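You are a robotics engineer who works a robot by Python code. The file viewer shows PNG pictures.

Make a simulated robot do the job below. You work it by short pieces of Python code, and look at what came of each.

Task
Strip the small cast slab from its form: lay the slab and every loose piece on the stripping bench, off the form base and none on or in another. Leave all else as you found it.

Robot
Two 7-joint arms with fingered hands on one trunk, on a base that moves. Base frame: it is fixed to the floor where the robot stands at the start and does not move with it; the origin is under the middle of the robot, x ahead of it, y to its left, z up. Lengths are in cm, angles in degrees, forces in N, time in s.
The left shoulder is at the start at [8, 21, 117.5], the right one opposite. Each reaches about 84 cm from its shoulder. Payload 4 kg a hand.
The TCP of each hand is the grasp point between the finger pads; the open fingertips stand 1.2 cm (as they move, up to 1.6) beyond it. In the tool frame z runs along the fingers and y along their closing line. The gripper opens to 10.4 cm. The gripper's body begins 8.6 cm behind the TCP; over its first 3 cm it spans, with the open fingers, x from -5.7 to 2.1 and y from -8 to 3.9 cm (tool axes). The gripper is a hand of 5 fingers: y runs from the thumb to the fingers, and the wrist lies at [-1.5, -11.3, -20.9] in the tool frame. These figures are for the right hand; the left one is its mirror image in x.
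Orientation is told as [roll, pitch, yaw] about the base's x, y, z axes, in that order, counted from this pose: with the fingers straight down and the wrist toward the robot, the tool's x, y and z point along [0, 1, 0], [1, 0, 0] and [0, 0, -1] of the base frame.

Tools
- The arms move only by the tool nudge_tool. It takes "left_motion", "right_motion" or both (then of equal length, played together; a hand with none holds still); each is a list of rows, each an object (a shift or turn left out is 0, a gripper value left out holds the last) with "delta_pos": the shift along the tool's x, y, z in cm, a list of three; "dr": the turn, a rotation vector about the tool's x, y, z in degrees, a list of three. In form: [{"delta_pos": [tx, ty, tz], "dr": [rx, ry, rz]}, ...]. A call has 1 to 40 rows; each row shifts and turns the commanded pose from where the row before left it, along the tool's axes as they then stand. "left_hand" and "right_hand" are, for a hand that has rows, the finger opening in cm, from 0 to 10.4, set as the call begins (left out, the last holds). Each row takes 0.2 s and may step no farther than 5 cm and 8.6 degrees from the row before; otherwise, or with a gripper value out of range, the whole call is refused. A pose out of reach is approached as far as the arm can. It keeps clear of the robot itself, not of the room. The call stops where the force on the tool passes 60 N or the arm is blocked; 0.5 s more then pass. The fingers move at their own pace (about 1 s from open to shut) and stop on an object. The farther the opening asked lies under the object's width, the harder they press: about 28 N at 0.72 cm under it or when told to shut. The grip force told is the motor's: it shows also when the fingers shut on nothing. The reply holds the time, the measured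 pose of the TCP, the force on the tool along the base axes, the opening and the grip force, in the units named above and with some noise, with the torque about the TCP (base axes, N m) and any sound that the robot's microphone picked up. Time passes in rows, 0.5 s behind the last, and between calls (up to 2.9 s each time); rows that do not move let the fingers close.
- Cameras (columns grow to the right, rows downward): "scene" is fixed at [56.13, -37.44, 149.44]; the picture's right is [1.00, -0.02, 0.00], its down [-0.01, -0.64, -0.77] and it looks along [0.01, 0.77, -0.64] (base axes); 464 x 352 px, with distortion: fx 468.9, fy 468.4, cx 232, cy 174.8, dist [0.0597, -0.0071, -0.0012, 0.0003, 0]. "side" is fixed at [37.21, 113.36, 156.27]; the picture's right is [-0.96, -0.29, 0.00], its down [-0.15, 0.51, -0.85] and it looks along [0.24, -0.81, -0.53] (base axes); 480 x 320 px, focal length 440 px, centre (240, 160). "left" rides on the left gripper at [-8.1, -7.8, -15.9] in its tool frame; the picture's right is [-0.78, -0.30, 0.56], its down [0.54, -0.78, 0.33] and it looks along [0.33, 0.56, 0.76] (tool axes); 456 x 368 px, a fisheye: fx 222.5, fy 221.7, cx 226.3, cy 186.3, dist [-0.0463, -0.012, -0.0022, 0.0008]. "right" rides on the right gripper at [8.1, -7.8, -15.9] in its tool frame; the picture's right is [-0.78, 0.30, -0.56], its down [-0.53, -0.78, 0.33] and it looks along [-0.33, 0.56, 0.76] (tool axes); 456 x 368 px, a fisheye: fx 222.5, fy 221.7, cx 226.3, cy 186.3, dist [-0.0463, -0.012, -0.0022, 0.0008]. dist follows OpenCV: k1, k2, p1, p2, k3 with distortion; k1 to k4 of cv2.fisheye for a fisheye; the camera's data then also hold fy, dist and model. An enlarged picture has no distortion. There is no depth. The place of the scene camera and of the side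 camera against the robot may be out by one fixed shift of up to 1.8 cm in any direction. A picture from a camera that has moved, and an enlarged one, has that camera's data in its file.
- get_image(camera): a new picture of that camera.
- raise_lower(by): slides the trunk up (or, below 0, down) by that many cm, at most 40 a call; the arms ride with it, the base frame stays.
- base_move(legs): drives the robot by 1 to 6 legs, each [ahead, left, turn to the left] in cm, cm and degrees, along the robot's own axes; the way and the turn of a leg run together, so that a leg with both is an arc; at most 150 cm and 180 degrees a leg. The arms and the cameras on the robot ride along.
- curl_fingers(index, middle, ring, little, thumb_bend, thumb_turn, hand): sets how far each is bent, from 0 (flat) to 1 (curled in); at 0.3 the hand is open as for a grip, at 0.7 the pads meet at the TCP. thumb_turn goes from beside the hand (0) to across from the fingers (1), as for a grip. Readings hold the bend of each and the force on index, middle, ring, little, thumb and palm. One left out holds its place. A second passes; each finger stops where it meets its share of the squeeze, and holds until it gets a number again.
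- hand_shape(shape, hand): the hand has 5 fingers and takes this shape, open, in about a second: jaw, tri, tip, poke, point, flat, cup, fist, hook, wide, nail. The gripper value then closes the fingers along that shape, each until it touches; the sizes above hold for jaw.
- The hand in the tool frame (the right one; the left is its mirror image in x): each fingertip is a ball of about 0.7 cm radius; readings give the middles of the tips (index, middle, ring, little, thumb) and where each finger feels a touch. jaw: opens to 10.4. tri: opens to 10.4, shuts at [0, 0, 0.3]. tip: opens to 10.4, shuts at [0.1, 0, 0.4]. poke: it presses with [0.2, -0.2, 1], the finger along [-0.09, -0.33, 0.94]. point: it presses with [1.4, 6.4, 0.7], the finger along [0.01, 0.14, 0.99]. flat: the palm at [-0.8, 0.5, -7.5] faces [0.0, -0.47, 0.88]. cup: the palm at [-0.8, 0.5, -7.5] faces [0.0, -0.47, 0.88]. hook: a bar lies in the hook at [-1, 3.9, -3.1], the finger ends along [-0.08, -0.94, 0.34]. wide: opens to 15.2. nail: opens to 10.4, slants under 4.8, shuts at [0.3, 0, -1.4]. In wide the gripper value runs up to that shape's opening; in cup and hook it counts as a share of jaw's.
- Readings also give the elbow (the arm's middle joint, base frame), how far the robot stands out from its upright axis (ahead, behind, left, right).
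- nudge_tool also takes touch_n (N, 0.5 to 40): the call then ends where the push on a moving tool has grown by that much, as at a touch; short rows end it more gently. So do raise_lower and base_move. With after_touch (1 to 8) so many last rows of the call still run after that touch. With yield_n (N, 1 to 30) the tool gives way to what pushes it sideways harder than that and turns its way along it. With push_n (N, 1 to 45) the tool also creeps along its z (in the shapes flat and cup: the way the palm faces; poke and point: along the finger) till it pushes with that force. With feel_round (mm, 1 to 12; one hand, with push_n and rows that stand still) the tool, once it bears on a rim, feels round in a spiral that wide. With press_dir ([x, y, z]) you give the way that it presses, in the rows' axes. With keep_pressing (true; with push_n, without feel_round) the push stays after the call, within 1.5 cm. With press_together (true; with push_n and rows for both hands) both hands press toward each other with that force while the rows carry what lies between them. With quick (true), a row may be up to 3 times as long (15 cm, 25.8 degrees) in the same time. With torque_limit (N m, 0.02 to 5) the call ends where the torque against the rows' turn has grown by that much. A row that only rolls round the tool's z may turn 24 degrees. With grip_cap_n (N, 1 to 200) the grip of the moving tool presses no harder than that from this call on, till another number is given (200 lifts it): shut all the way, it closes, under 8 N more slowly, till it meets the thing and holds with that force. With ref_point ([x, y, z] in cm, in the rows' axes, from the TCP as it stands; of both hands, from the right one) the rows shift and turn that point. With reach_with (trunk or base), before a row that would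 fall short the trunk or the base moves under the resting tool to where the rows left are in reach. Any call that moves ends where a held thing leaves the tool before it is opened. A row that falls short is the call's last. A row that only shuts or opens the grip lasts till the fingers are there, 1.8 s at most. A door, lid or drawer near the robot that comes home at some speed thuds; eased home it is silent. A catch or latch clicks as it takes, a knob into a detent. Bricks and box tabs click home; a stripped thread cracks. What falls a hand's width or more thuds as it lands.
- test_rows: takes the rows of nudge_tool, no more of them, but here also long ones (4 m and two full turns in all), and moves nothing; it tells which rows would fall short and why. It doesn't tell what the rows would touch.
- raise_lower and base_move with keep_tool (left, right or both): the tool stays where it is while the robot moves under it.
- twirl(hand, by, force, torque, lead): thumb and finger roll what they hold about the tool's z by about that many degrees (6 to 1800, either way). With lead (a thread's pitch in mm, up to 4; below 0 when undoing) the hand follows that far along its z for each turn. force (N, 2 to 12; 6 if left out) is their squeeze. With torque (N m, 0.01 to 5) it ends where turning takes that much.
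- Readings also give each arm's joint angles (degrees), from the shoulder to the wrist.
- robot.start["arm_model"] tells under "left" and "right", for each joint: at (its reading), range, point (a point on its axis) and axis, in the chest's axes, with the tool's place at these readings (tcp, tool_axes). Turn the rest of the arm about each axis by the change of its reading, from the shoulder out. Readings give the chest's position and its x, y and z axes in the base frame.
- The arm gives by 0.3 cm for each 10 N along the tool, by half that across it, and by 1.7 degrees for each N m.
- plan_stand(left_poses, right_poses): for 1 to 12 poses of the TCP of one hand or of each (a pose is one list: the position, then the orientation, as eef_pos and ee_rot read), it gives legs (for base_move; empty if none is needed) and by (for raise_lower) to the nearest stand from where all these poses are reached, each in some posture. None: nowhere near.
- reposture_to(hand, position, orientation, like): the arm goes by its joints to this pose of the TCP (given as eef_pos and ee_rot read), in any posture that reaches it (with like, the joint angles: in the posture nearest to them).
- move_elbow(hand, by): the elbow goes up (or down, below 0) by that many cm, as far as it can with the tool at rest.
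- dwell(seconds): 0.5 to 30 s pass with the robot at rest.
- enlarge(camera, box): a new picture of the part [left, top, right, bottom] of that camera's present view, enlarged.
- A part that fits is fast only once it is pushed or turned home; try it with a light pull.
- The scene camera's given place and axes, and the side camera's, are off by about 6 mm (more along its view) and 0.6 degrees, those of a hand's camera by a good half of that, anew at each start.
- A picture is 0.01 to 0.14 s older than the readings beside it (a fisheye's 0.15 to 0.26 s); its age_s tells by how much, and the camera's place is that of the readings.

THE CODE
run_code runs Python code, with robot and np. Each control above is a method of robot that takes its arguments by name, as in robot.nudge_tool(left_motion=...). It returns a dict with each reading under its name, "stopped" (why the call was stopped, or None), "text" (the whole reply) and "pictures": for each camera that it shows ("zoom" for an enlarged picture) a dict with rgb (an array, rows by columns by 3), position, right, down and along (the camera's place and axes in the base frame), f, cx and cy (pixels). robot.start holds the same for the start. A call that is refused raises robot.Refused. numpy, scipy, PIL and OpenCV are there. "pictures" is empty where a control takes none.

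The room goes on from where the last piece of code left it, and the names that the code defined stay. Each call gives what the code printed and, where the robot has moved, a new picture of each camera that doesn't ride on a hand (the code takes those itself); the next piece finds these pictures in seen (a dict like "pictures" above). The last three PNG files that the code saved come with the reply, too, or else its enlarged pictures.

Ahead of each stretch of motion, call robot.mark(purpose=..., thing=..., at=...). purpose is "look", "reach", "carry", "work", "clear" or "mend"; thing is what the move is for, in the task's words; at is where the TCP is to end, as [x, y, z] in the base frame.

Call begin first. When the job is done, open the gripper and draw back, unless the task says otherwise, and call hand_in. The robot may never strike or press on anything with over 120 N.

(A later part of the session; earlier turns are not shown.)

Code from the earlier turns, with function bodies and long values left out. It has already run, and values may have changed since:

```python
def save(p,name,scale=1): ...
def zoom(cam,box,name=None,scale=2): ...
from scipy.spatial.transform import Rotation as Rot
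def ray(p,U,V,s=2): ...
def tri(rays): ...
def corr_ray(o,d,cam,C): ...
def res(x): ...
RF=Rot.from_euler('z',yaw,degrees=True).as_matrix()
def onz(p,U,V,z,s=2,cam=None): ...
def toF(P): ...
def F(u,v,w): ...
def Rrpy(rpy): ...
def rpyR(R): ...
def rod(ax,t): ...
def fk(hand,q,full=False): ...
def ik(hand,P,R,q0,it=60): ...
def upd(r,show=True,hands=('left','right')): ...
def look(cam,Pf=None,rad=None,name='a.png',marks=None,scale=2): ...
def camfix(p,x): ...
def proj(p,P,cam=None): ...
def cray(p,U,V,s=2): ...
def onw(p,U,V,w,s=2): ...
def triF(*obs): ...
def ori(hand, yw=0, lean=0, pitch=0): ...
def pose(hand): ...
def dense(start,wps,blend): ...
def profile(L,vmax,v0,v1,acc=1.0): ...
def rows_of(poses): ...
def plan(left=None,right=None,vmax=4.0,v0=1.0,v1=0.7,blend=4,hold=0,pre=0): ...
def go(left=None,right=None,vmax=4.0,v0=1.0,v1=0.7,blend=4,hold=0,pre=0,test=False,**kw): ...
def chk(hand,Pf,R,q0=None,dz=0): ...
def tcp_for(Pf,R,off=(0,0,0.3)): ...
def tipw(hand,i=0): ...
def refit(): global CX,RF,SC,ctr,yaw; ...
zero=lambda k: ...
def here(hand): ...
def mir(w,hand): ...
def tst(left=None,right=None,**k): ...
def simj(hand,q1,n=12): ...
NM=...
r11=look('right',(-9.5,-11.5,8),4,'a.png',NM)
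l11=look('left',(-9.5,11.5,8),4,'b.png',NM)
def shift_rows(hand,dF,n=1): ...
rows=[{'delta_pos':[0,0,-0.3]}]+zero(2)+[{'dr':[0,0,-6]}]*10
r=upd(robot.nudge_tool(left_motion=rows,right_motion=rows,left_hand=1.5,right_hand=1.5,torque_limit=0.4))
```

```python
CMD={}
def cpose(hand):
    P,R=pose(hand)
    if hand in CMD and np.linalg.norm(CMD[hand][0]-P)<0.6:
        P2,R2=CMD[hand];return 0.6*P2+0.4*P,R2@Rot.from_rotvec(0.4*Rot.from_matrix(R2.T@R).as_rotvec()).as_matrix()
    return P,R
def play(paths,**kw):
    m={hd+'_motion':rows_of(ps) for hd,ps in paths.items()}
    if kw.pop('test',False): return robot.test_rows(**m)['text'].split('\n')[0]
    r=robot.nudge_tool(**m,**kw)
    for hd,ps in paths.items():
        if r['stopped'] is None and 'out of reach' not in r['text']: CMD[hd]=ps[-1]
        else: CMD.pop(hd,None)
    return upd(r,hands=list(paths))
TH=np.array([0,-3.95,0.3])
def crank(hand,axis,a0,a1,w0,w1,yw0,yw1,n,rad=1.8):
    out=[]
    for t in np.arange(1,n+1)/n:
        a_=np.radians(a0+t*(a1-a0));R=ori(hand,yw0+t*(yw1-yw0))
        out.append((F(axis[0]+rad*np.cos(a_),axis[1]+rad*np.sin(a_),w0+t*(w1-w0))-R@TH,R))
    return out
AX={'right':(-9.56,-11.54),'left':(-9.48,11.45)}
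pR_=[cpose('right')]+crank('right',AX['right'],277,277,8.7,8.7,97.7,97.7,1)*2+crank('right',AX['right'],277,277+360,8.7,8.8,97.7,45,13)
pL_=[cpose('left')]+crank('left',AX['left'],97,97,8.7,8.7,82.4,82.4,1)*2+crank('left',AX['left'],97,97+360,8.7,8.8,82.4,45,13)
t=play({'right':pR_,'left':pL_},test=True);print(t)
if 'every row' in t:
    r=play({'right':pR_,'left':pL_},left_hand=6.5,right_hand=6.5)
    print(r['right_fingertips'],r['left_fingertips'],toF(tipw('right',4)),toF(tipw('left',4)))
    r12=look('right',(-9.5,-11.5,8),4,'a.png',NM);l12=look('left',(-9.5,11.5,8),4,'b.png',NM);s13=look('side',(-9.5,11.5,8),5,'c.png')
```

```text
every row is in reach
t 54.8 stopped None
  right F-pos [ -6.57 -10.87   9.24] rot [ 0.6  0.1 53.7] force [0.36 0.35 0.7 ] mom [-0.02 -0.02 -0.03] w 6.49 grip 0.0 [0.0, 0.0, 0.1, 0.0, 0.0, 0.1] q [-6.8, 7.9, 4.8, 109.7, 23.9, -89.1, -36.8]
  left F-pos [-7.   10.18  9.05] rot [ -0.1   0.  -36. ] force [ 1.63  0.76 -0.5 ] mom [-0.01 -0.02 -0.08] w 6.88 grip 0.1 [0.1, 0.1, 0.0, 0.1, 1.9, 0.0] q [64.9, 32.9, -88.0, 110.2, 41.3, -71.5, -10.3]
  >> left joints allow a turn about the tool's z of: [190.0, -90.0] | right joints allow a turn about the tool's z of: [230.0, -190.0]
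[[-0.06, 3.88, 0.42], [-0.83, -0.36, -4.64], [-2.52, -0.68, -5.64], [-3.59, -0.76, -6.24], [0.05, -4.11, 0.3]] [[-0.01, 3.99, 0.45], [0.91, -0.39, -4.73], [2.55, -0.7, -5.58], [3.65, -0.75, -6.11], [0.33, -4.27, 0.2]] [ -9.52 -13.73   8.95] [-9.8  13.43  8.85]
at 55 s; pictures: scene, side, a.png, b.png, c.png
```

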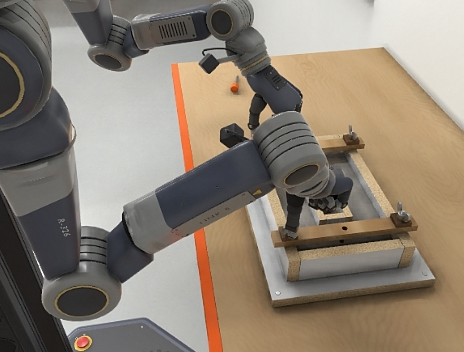

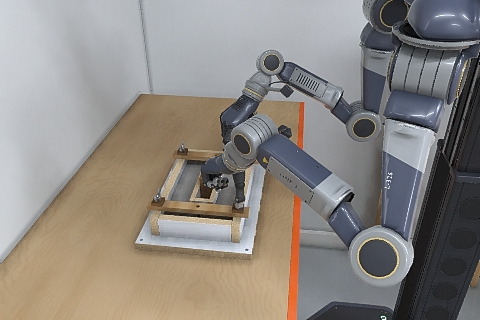

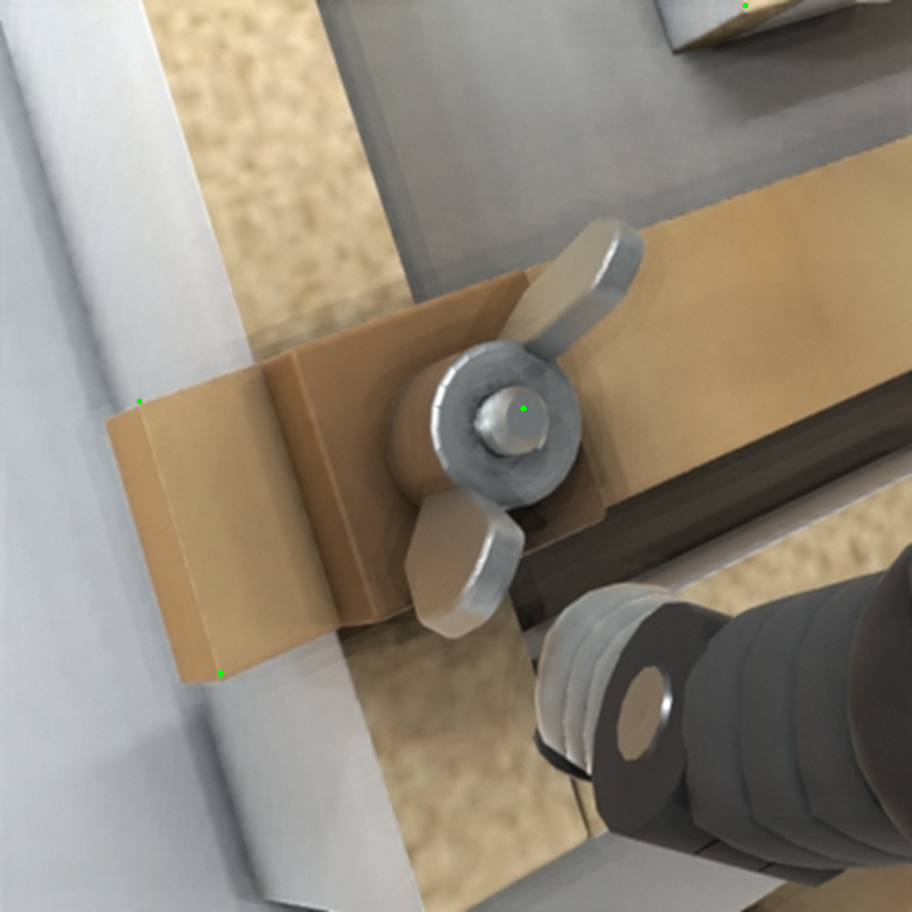

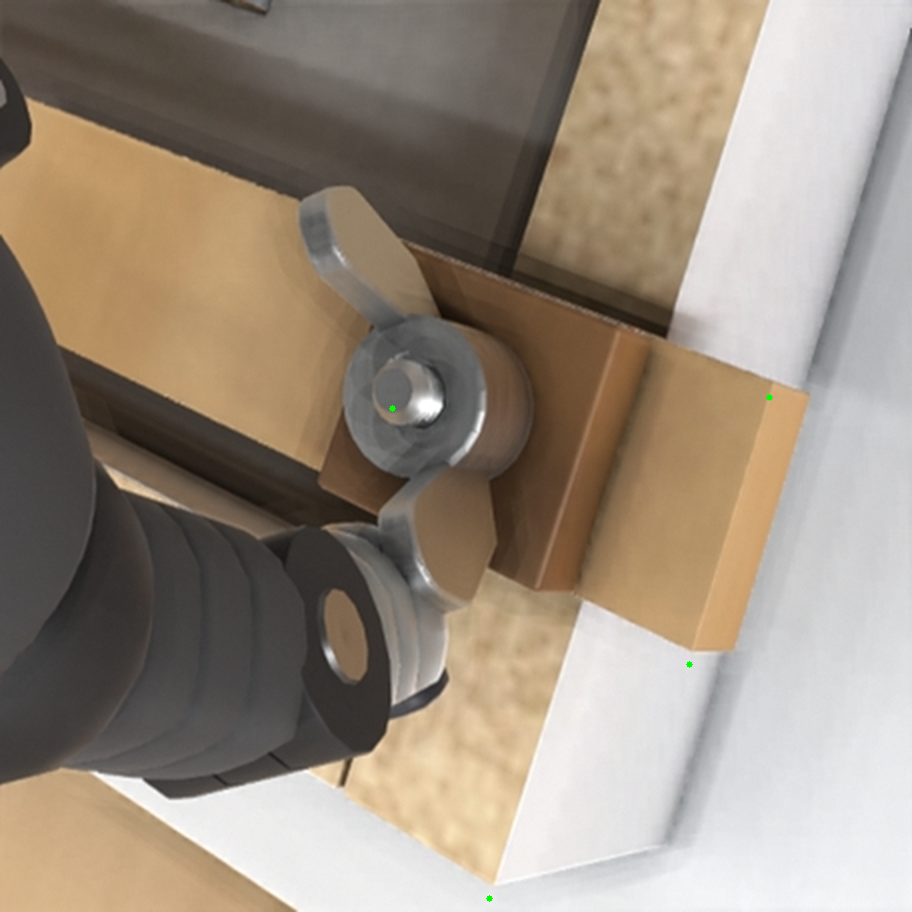

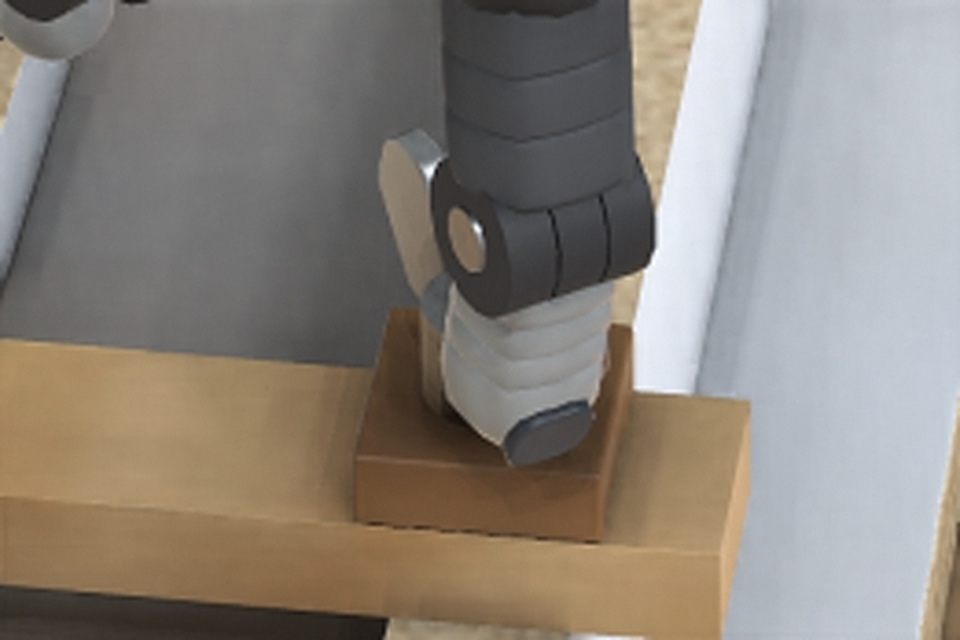

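```python
def hubw(p,stud,hub):
    A=onw(p,*stud,8.62)
    ws=np.arange(7.5,10.5,0.01);ds=[np.linalg.norm(onw(p,*hub,w)[:2]-A[:2]) for w in ws];k=int(np.argmin(ds));return A[:2],round(ws[k],2),round(ds[k],2)
print(hubw(l11,(399,418),(428,424)),hubw(l12,(392,383),(414,396)))
print(hubw(r11,(490,431),(465,441)),hubw(r12,(526,420),(506,424)))
n1=look('scene',(-9.5,-11.5,8),3.5,'a.png');n2=look('scene',(-9.5,11.5,8),3.5,'b.png');n3=look('right',(-9.5,11.5,8),3.5,'c.png',NM)
```

```text
(array([-9.46, 11.38]), np.float64(8.13), np.float64(0.04)) (array([-9.42, 11.31]), np.float64(8.14), np.float64(0.07))
(array([ -9.6 , -11.56]), np.float64(8.2), np.float64(0.01)) (array([ -9.5 , -11.63]), np.float64(8.21), np.float64(0.02))
at 55 s; pictures: a.png, b.png, c.png
```

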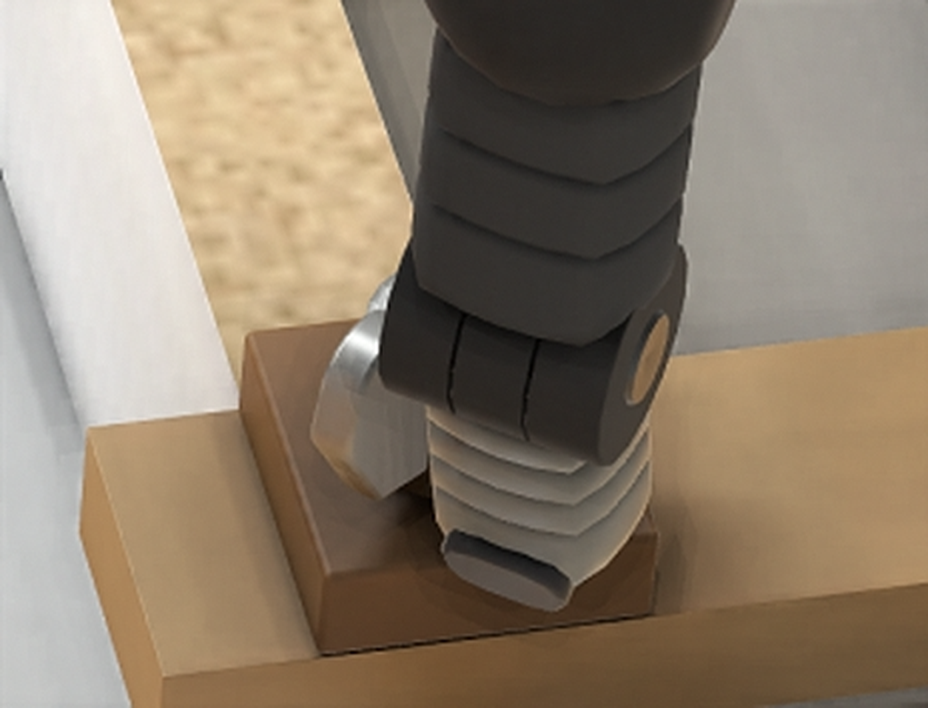

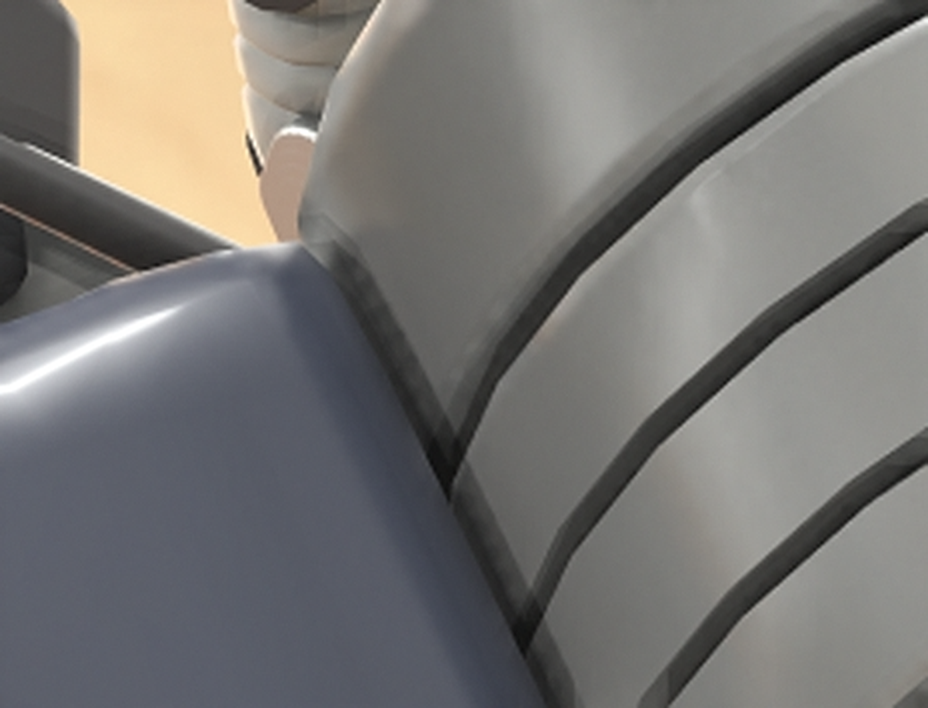

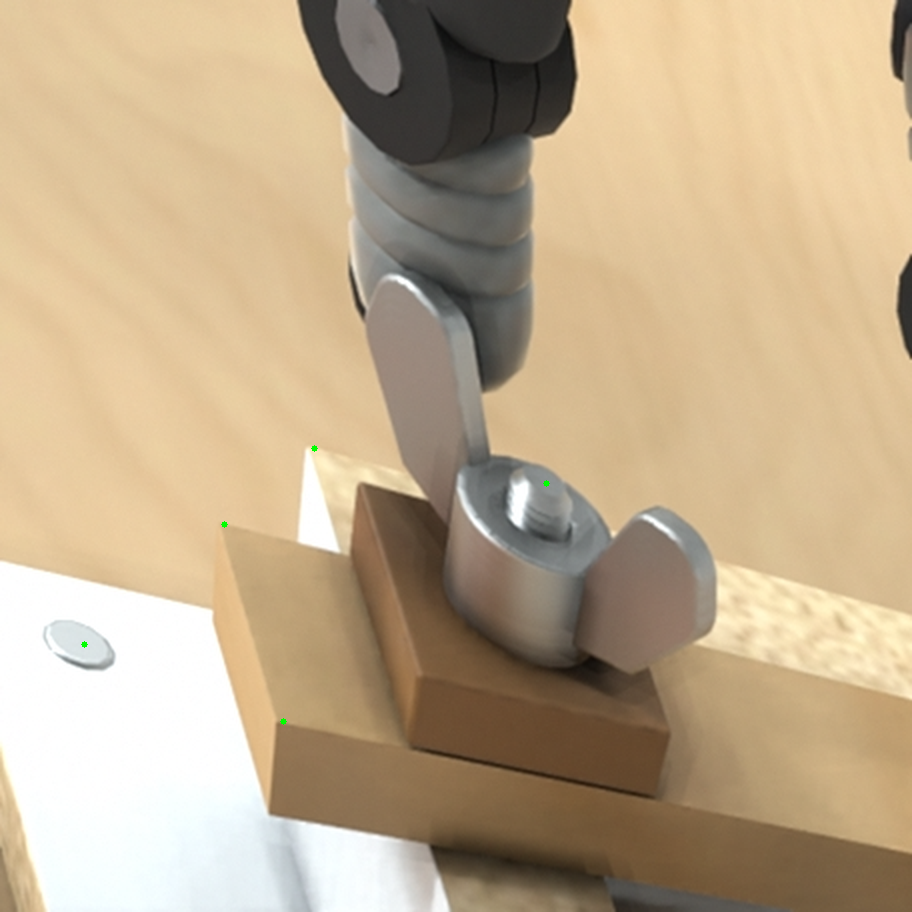

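```python
print('L stud',triF((n3,541,484),(l12,392,383)),'hub',triF((n3,533,516),(l12,414,396)))
print('L stud on axis',[onw(n3,541,484,w) for w in(8.5,8.6,8.7)])
print('L wing v-',triF((n3,655,510),(s13,408,133),(l12,318,205)))
n4=look('left',(-9.5,-11.5,8),3.5,'a.png',NM)
n5=look('left',(-9.5,11.5,8),2.2,'b.png');n6=look('right',(-9.5,-11.5,8),2.2,'c.png')
```

```text
L stud (array([-9.57, 11.3 ,  8.79]), [0.06, 0.06]) hub (array([-9.59, 11.36,  8.37]), [0.03, 0.03])
L stud on axis [array([-9.49, 11.66,  8.5 ]), array([-9.54, 11.52,  8.6 ]), array([-9.59, 11.38,  8.7 ])]
L wing v- (array([-8.7 , 10.23,  9.47]), [0.24, 0.18, 0.25])
at 55 s; pictures: a.png, b.png, c.png
```

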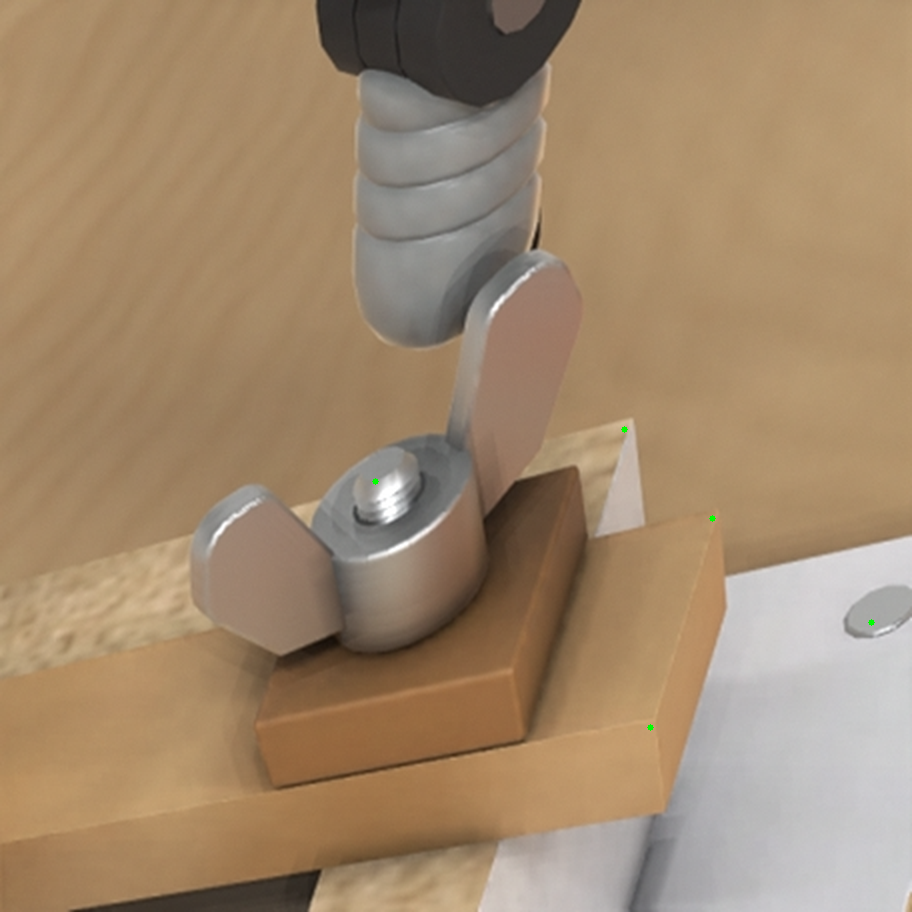

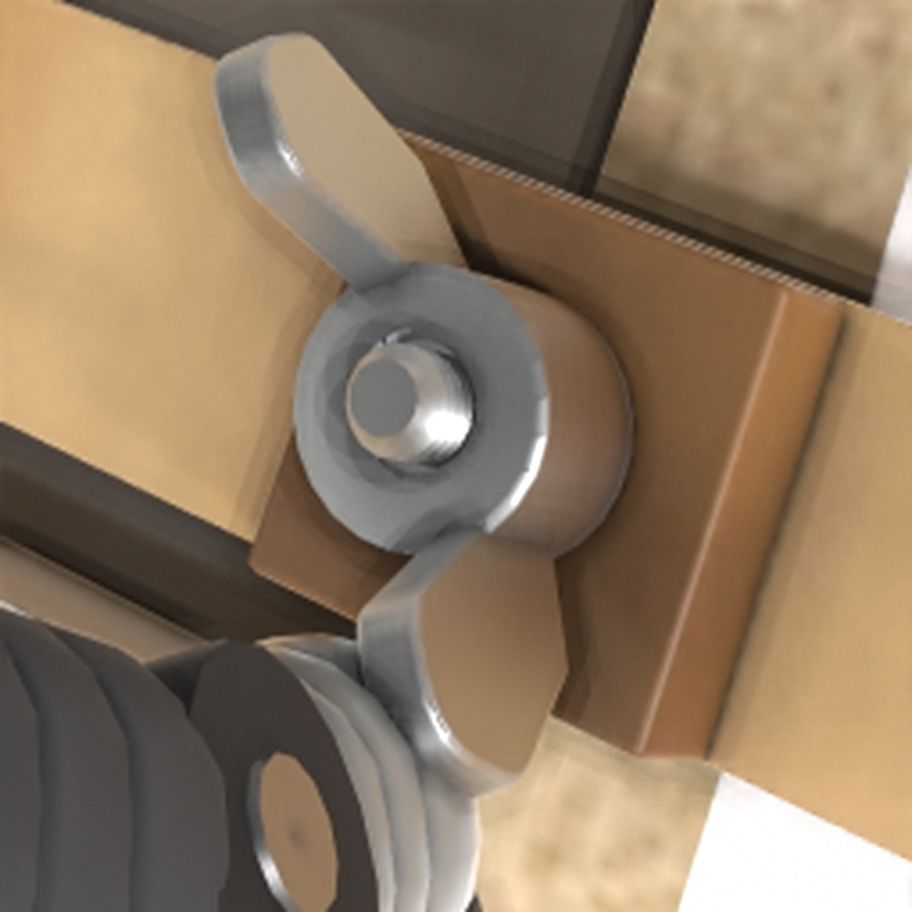

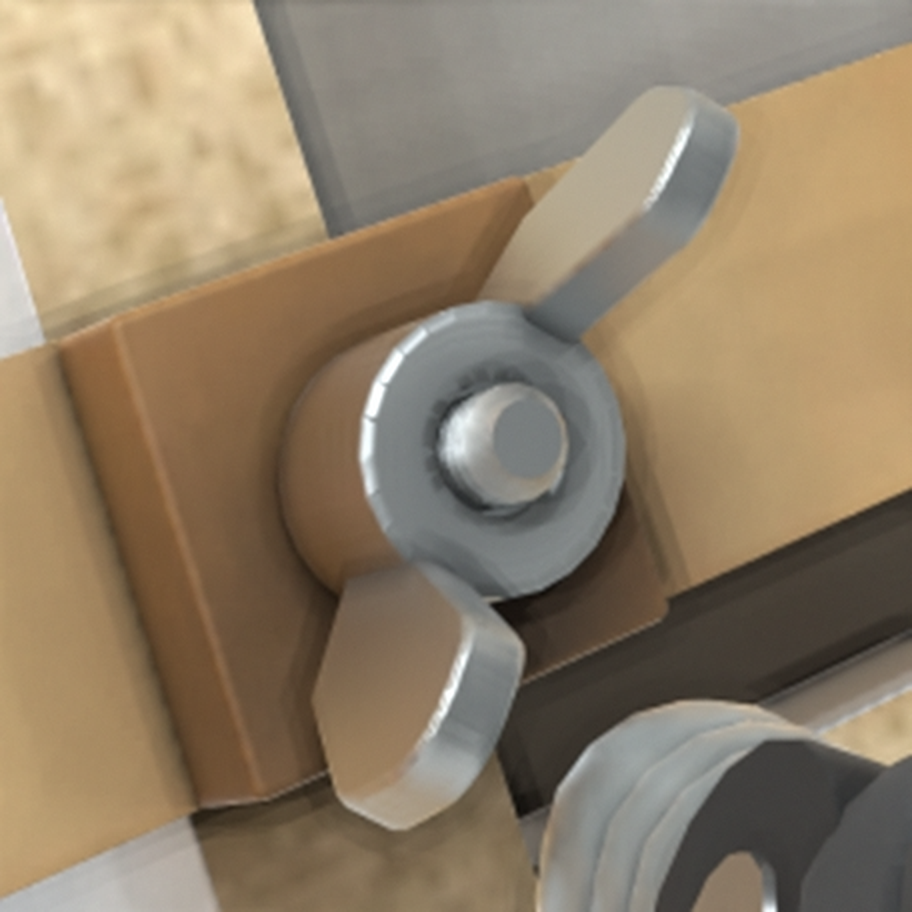

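```python
TH=np.array([0,-4.1,0.3])
def cpose(hand):
    P,R=pose(hand)
    if hand in CMD and np.linalg.norm(CMD[hand][0]-P)<0.7:
        P2,R2=CMD[hand];return 0.4*P2+0.6*P,R2@Rot.from_rotvec(0.5*Rot.from_matrix(R2.T@R).as_rotvec()).as_matrix()
    return P,R
AX={'right':(-9.52,-11.58),'left':(-9.47,11.40)}
ANG={'right':277,'left':97}
def spin(turns,w0,w1,n,rad=1.55,hands=('right','left'),yw=45,**kw):
    P={}
    for hd in hands:
        tn=turns[hd] if isinstance(turns,dict) else turns
        a0,a1=(w0[hd],w1[hd]) if isinstance(w0,dict) else (w0,w1)
        P[hd]=[cpose(hd)]+crank(hd,AX[hd],ANG[hd],ANG[hd]+360*tn,a0,a1,yw,yw,n,rad);ANG[hd]+=360*tn
    r=play(P,**kw)
    for hd in hands:
        T=toF(tipw(hd,4));d_=T[:2]-AX[hd];print(hd,'thumb r,ang,w',np.linalg.norm(d_).round(2),np.degrees(np.arctan2(d_[1],d_[0])).round()%360,T[2].round(2),'aim',ANG[hd]%360,r[hd+'_fingertips'][4],'err',RF.T@(pose(hd)[0]-P[hd][-1][0]))
    return r
r=spin(2.75,8.4,8.6,36)
n3=look('right',(-9.5,11.5,8),3.5,'a.png',NM);n4=look('left',(-9.5,-11.5,8),3.5,'b.png',NM);s13=look('side',(-9.5,11.5,8),5,'c.png')
```

```text
t 63.1 stopped None
  right F-pos [-8.29 -8.91  9.1 ] rot [-0.1  0.3 53.8] force [ 0.08  1.81 -0.1 ] mom [-0.02  0.01 -0.1 ] w 6.52 grip 0.0 [0.0, 0.0, 0.0, 0.0, 1.7, 0.1] q [-9.7, 4.9, 2.3, 112.7, 21.0, -87.0, -32.6]
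  left F-pos [-4.89  8.36  8.92] rot [ -0.3  -0.1 -35.9] force [-1.79 -3.06  0.7 ] mom [0.04 0.03 0.14] w 6.36 grip 0.1 [0.0, 0.0, 0.0, 0.1, 3.0, 0.0] q [55.3, 33.8, -81.8, 105.8, 40.6, -70.9, -8.1]
  >> left joints allow a turn about the tool's z of: [180.0, -90.0] | right joints allow a turn about the tool's z of: [100.0, -190.0]
right thumb r,ang,w 1.98 183.0 8.81 aim 187.0 [0.32, -4.22, 0.32] err [-0.13 -0.04  0.2 ]
left thumb r,ang,w 1.87 331.0 8.55 aim 7.0 [-0.54, -3.59, 0.37] err [ 0.14 -0.33  0.02]
at 64 s; pictures: scene, side, a.png, b.png, c.png
```

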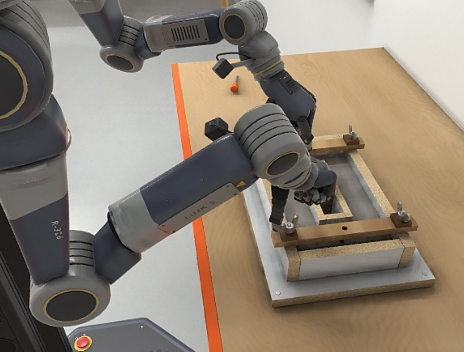

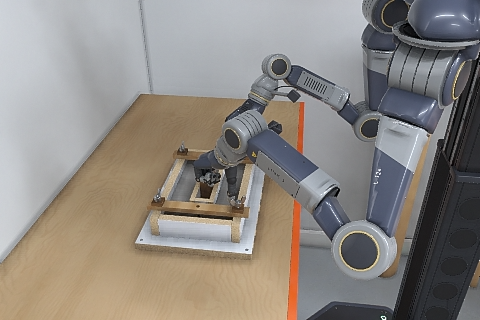

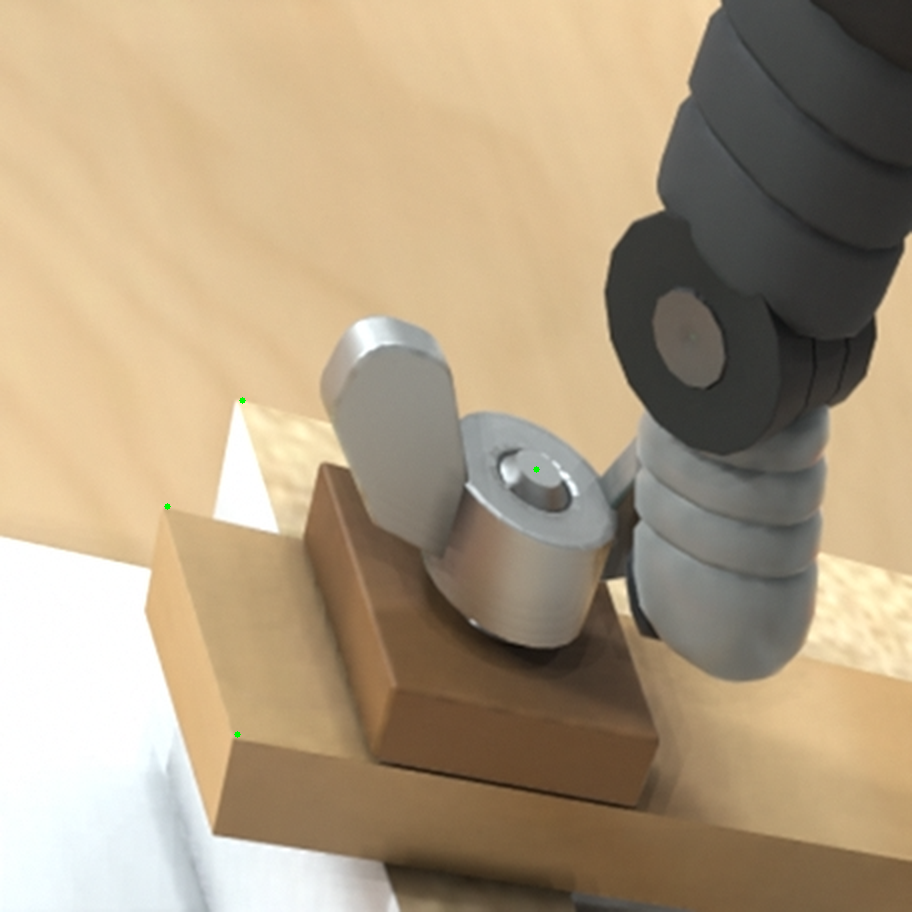

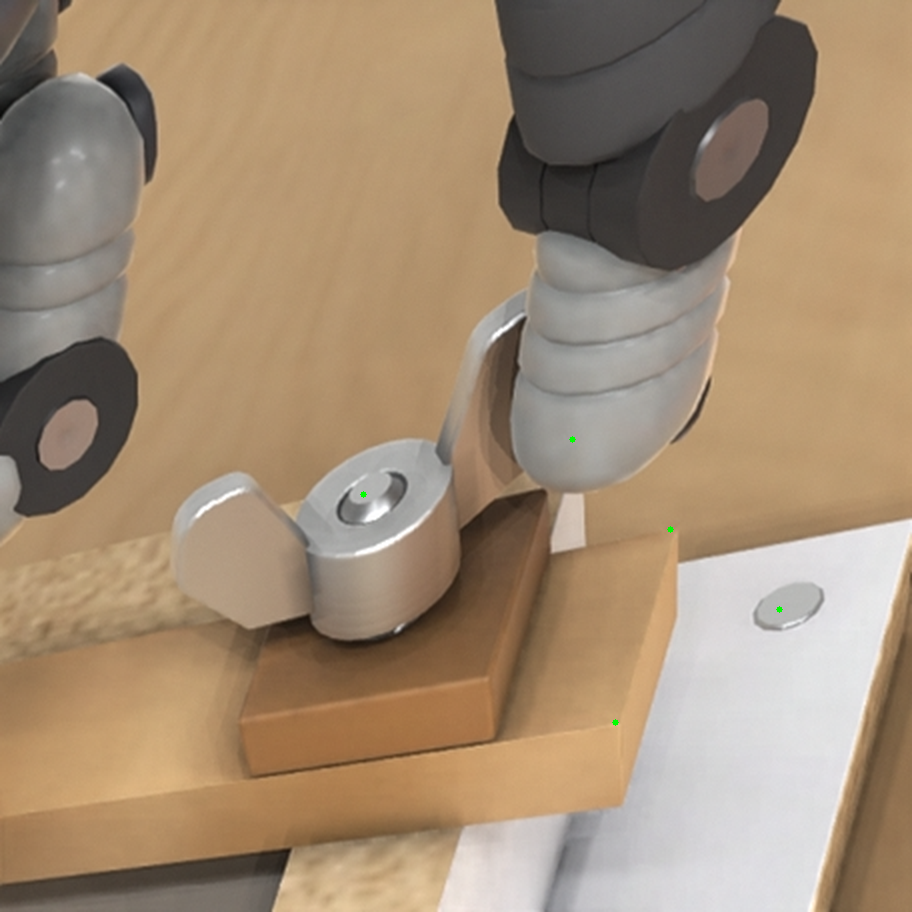

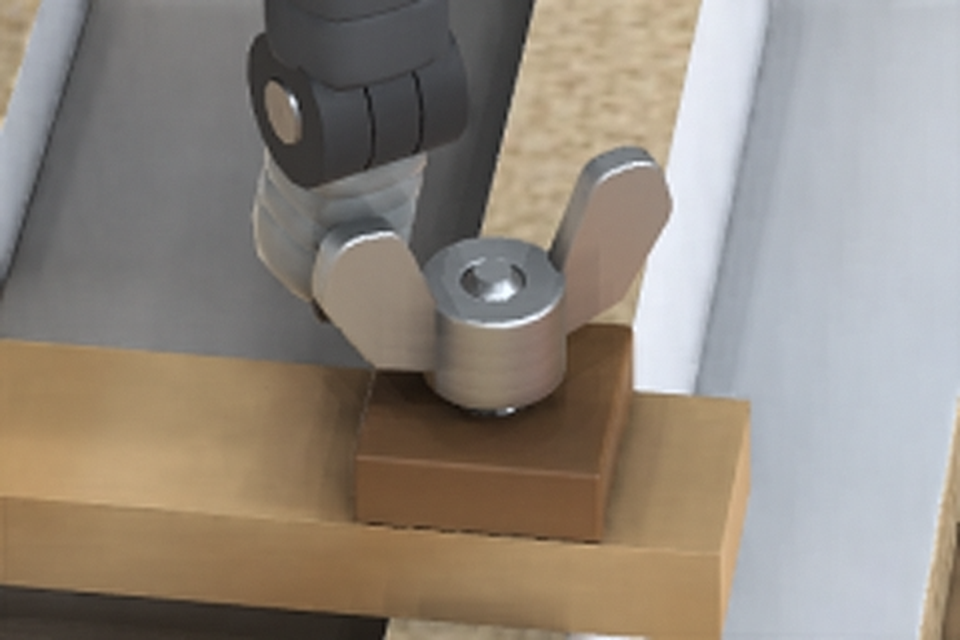

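```python
print(hubw(n3,(537,467),(537,481)),hubw(n4,(366,490),(375,496)),hubw(s13,(491,268),(492,279)))
r=spin(4,8.65,9.05,40,rad=1.45)
n3=look('right',(-9.5,11.5,8),3.5,'a.png',NM);n4=look('left',(-9.5,-11.5,8),3.5,'b.png',NM);s13=look('side',(-9.5,11.5,8),5,'c.png',NM)
```

```text
(array([-9.48, 11.55]), np.float64(8.49), np.float64(0.03)) (array([ -9.52, -11.57]), np.float64(8.5), np.float64(0.07)) (array([-9.65, 11.55]), np.float64(8.48), np.float64(0.01))
t 72.4 stopped None
  right F-pos [-8.08 -8.84  9.52] rot [ 0.2 -0.2 53.8] force [ 0.08  0.49 -0.6 ] mom [0. 0. 0.] w 6.58 grip 0.1 [0.1, 0.0, 0.0, 0.0, 0.0, 0.0] q [-9.3, 5.5, 2.3, 112.9, 21.7, -87.6, -32.6]
  left F-pos [-4.97  8.85  9.38] rot [  0.2   0.2 -36.4] force [ 0.34 -1.06 -0.5 ] mom [0.03 0.02 0.01] w 6.63 grip 0.0 [0.1, 0.0, 0.1, 0.1, 0.0, 0.0] q [55.2, 32.0, -79.5, 106.4, 40.0, -73.1, -10.6]
  >> left joints allow a turn about the tool's z of: [180.0, -90.0] | right joints allow a turn about the tool's z of: [100.0, -190.0]
right thumb r,ang,w 1.42 186.0 9.22 aim 187.0 [-0.02, -4.05, 0.29] err [-0.02  0.02  0.17]
left thumb r,ang,w 1.68 8.0 9.12 aim 7.0 [-0.05, -3.98, 0.28] err [0.16 0.17 0.03]
at 72 s; pictures: scene, side, a.png, b.png, c.png
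```

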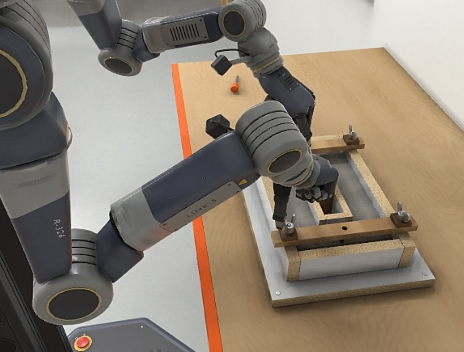

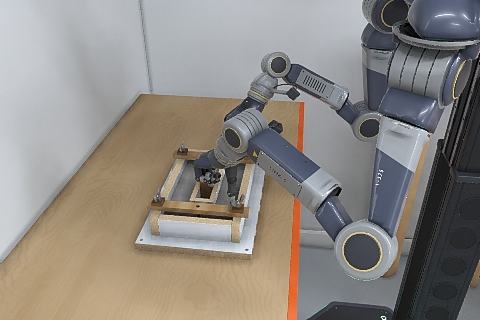

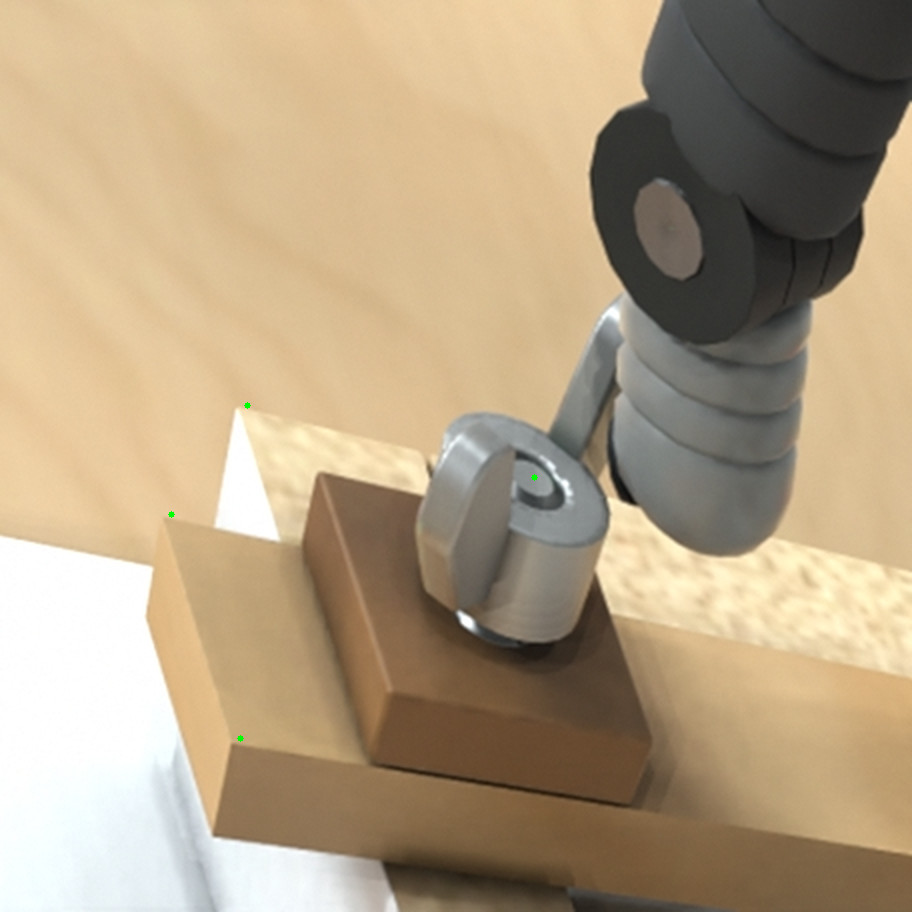

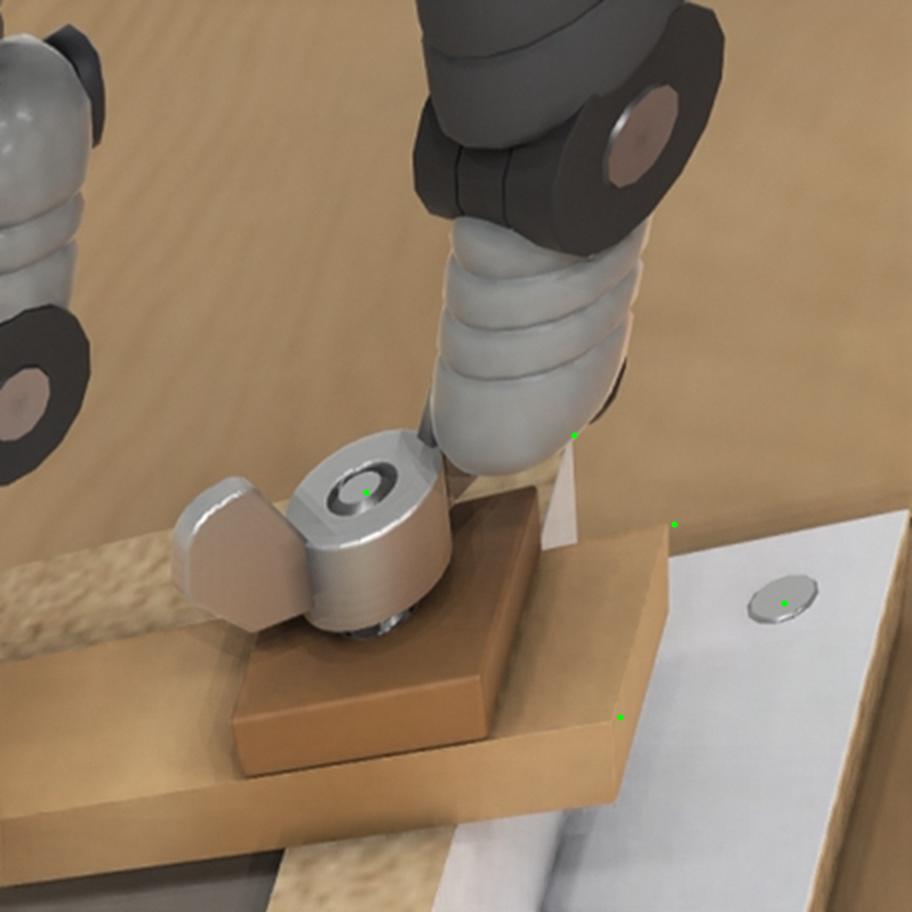

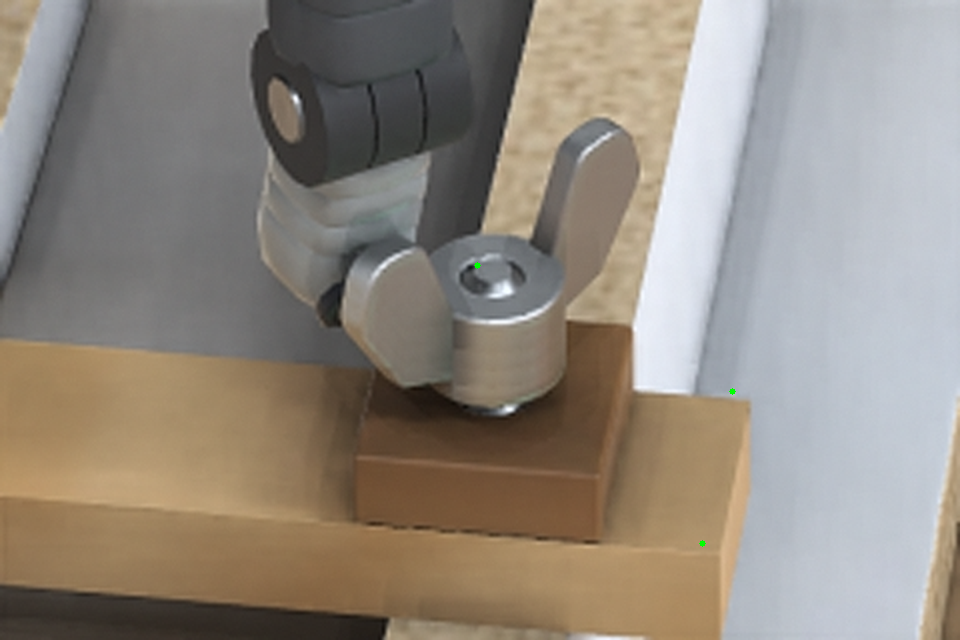

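```python
def wingpose(hand,axis,ang,w,yw,r=1.45):
    R=ori(hand,yw);a_=np.radians(ang);return F(axis[0]+r*np.cos(a_),axis[1]+r*np.sin(a_),w)-R@np.array([0,0,.35]),R
def line(A,B,n):
    rv=Rot.from_matrix(A[1].T@B[1]).as_rotvec();ts=np.arange(1,n+1)/n;ts=0.5*ts+0.5*(ts*ts*(3-2*ts))
    return [(A[0]+t*(B[0]-A[0]),A[1]@Rot.from_rotvec(t*rv).as_matrix()) for t in ts]
P={}
for hd,a1,wa in(('right',277,315),('left',187,225)):
    cr=crank(hd,AX[hd],ANG[hd]%360,a1,8.95,8.9,45,45,6,1.5)
    P[hd]=[cpose(hd)]+cr+[cr[-1]]+line(cr[-1],wingpose(hd,AX[hd],wa,8.95,45),4)
robot.mark(purpose='reach',thing='near wing nuts',at=[float(x) for x in P['right'][-1][0]])
r=play(P)
n3=look('right',(-9.5,-11.5,8.5),4,'a.png',NM);n4=look('left',(-9.5,11.5,8.5),4,'b.png',NM);s13=look('side',(-9.5,11.5,8),5,'c.png',NM)
```

```text
t 75.8 stopped None
  right F-pos [ -8.44 -12.56   9.19] rot [ 0.2 -0.1 53.8] force [ 0.29 -0.75  0.1 ] mom [0.02 0.01 0.01] w 6.59 grip 0.0 [0.0, 0.0, 0.0, 0.0, 0.0, 0.1] q [-4.8, 4.0, 5.9, 113.6, 25.4, -89.9, -39.4]
  left F-pos [-10.47  10.5    9.4 ] rot [  0.2   0.2 -36.4] force [-0.08  0.11 -0.6 ] mom [-0.01  0.    0.04] w 6.63 grip 0.0 [0.1, 0.0, 0.0, 0.0, 0.1, 0.0] q [77.4, 25.3, -95.4, 117.2, 36.8, -76.5, -15.3]
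  >> left joints allow a turn about the tool's z of: [200.0, -160.0] | right joints allow a turn about the tool's z of: [110.0, -190.0]
at 76 s; pictures: scene, side, a.png, b.png, c.png
```

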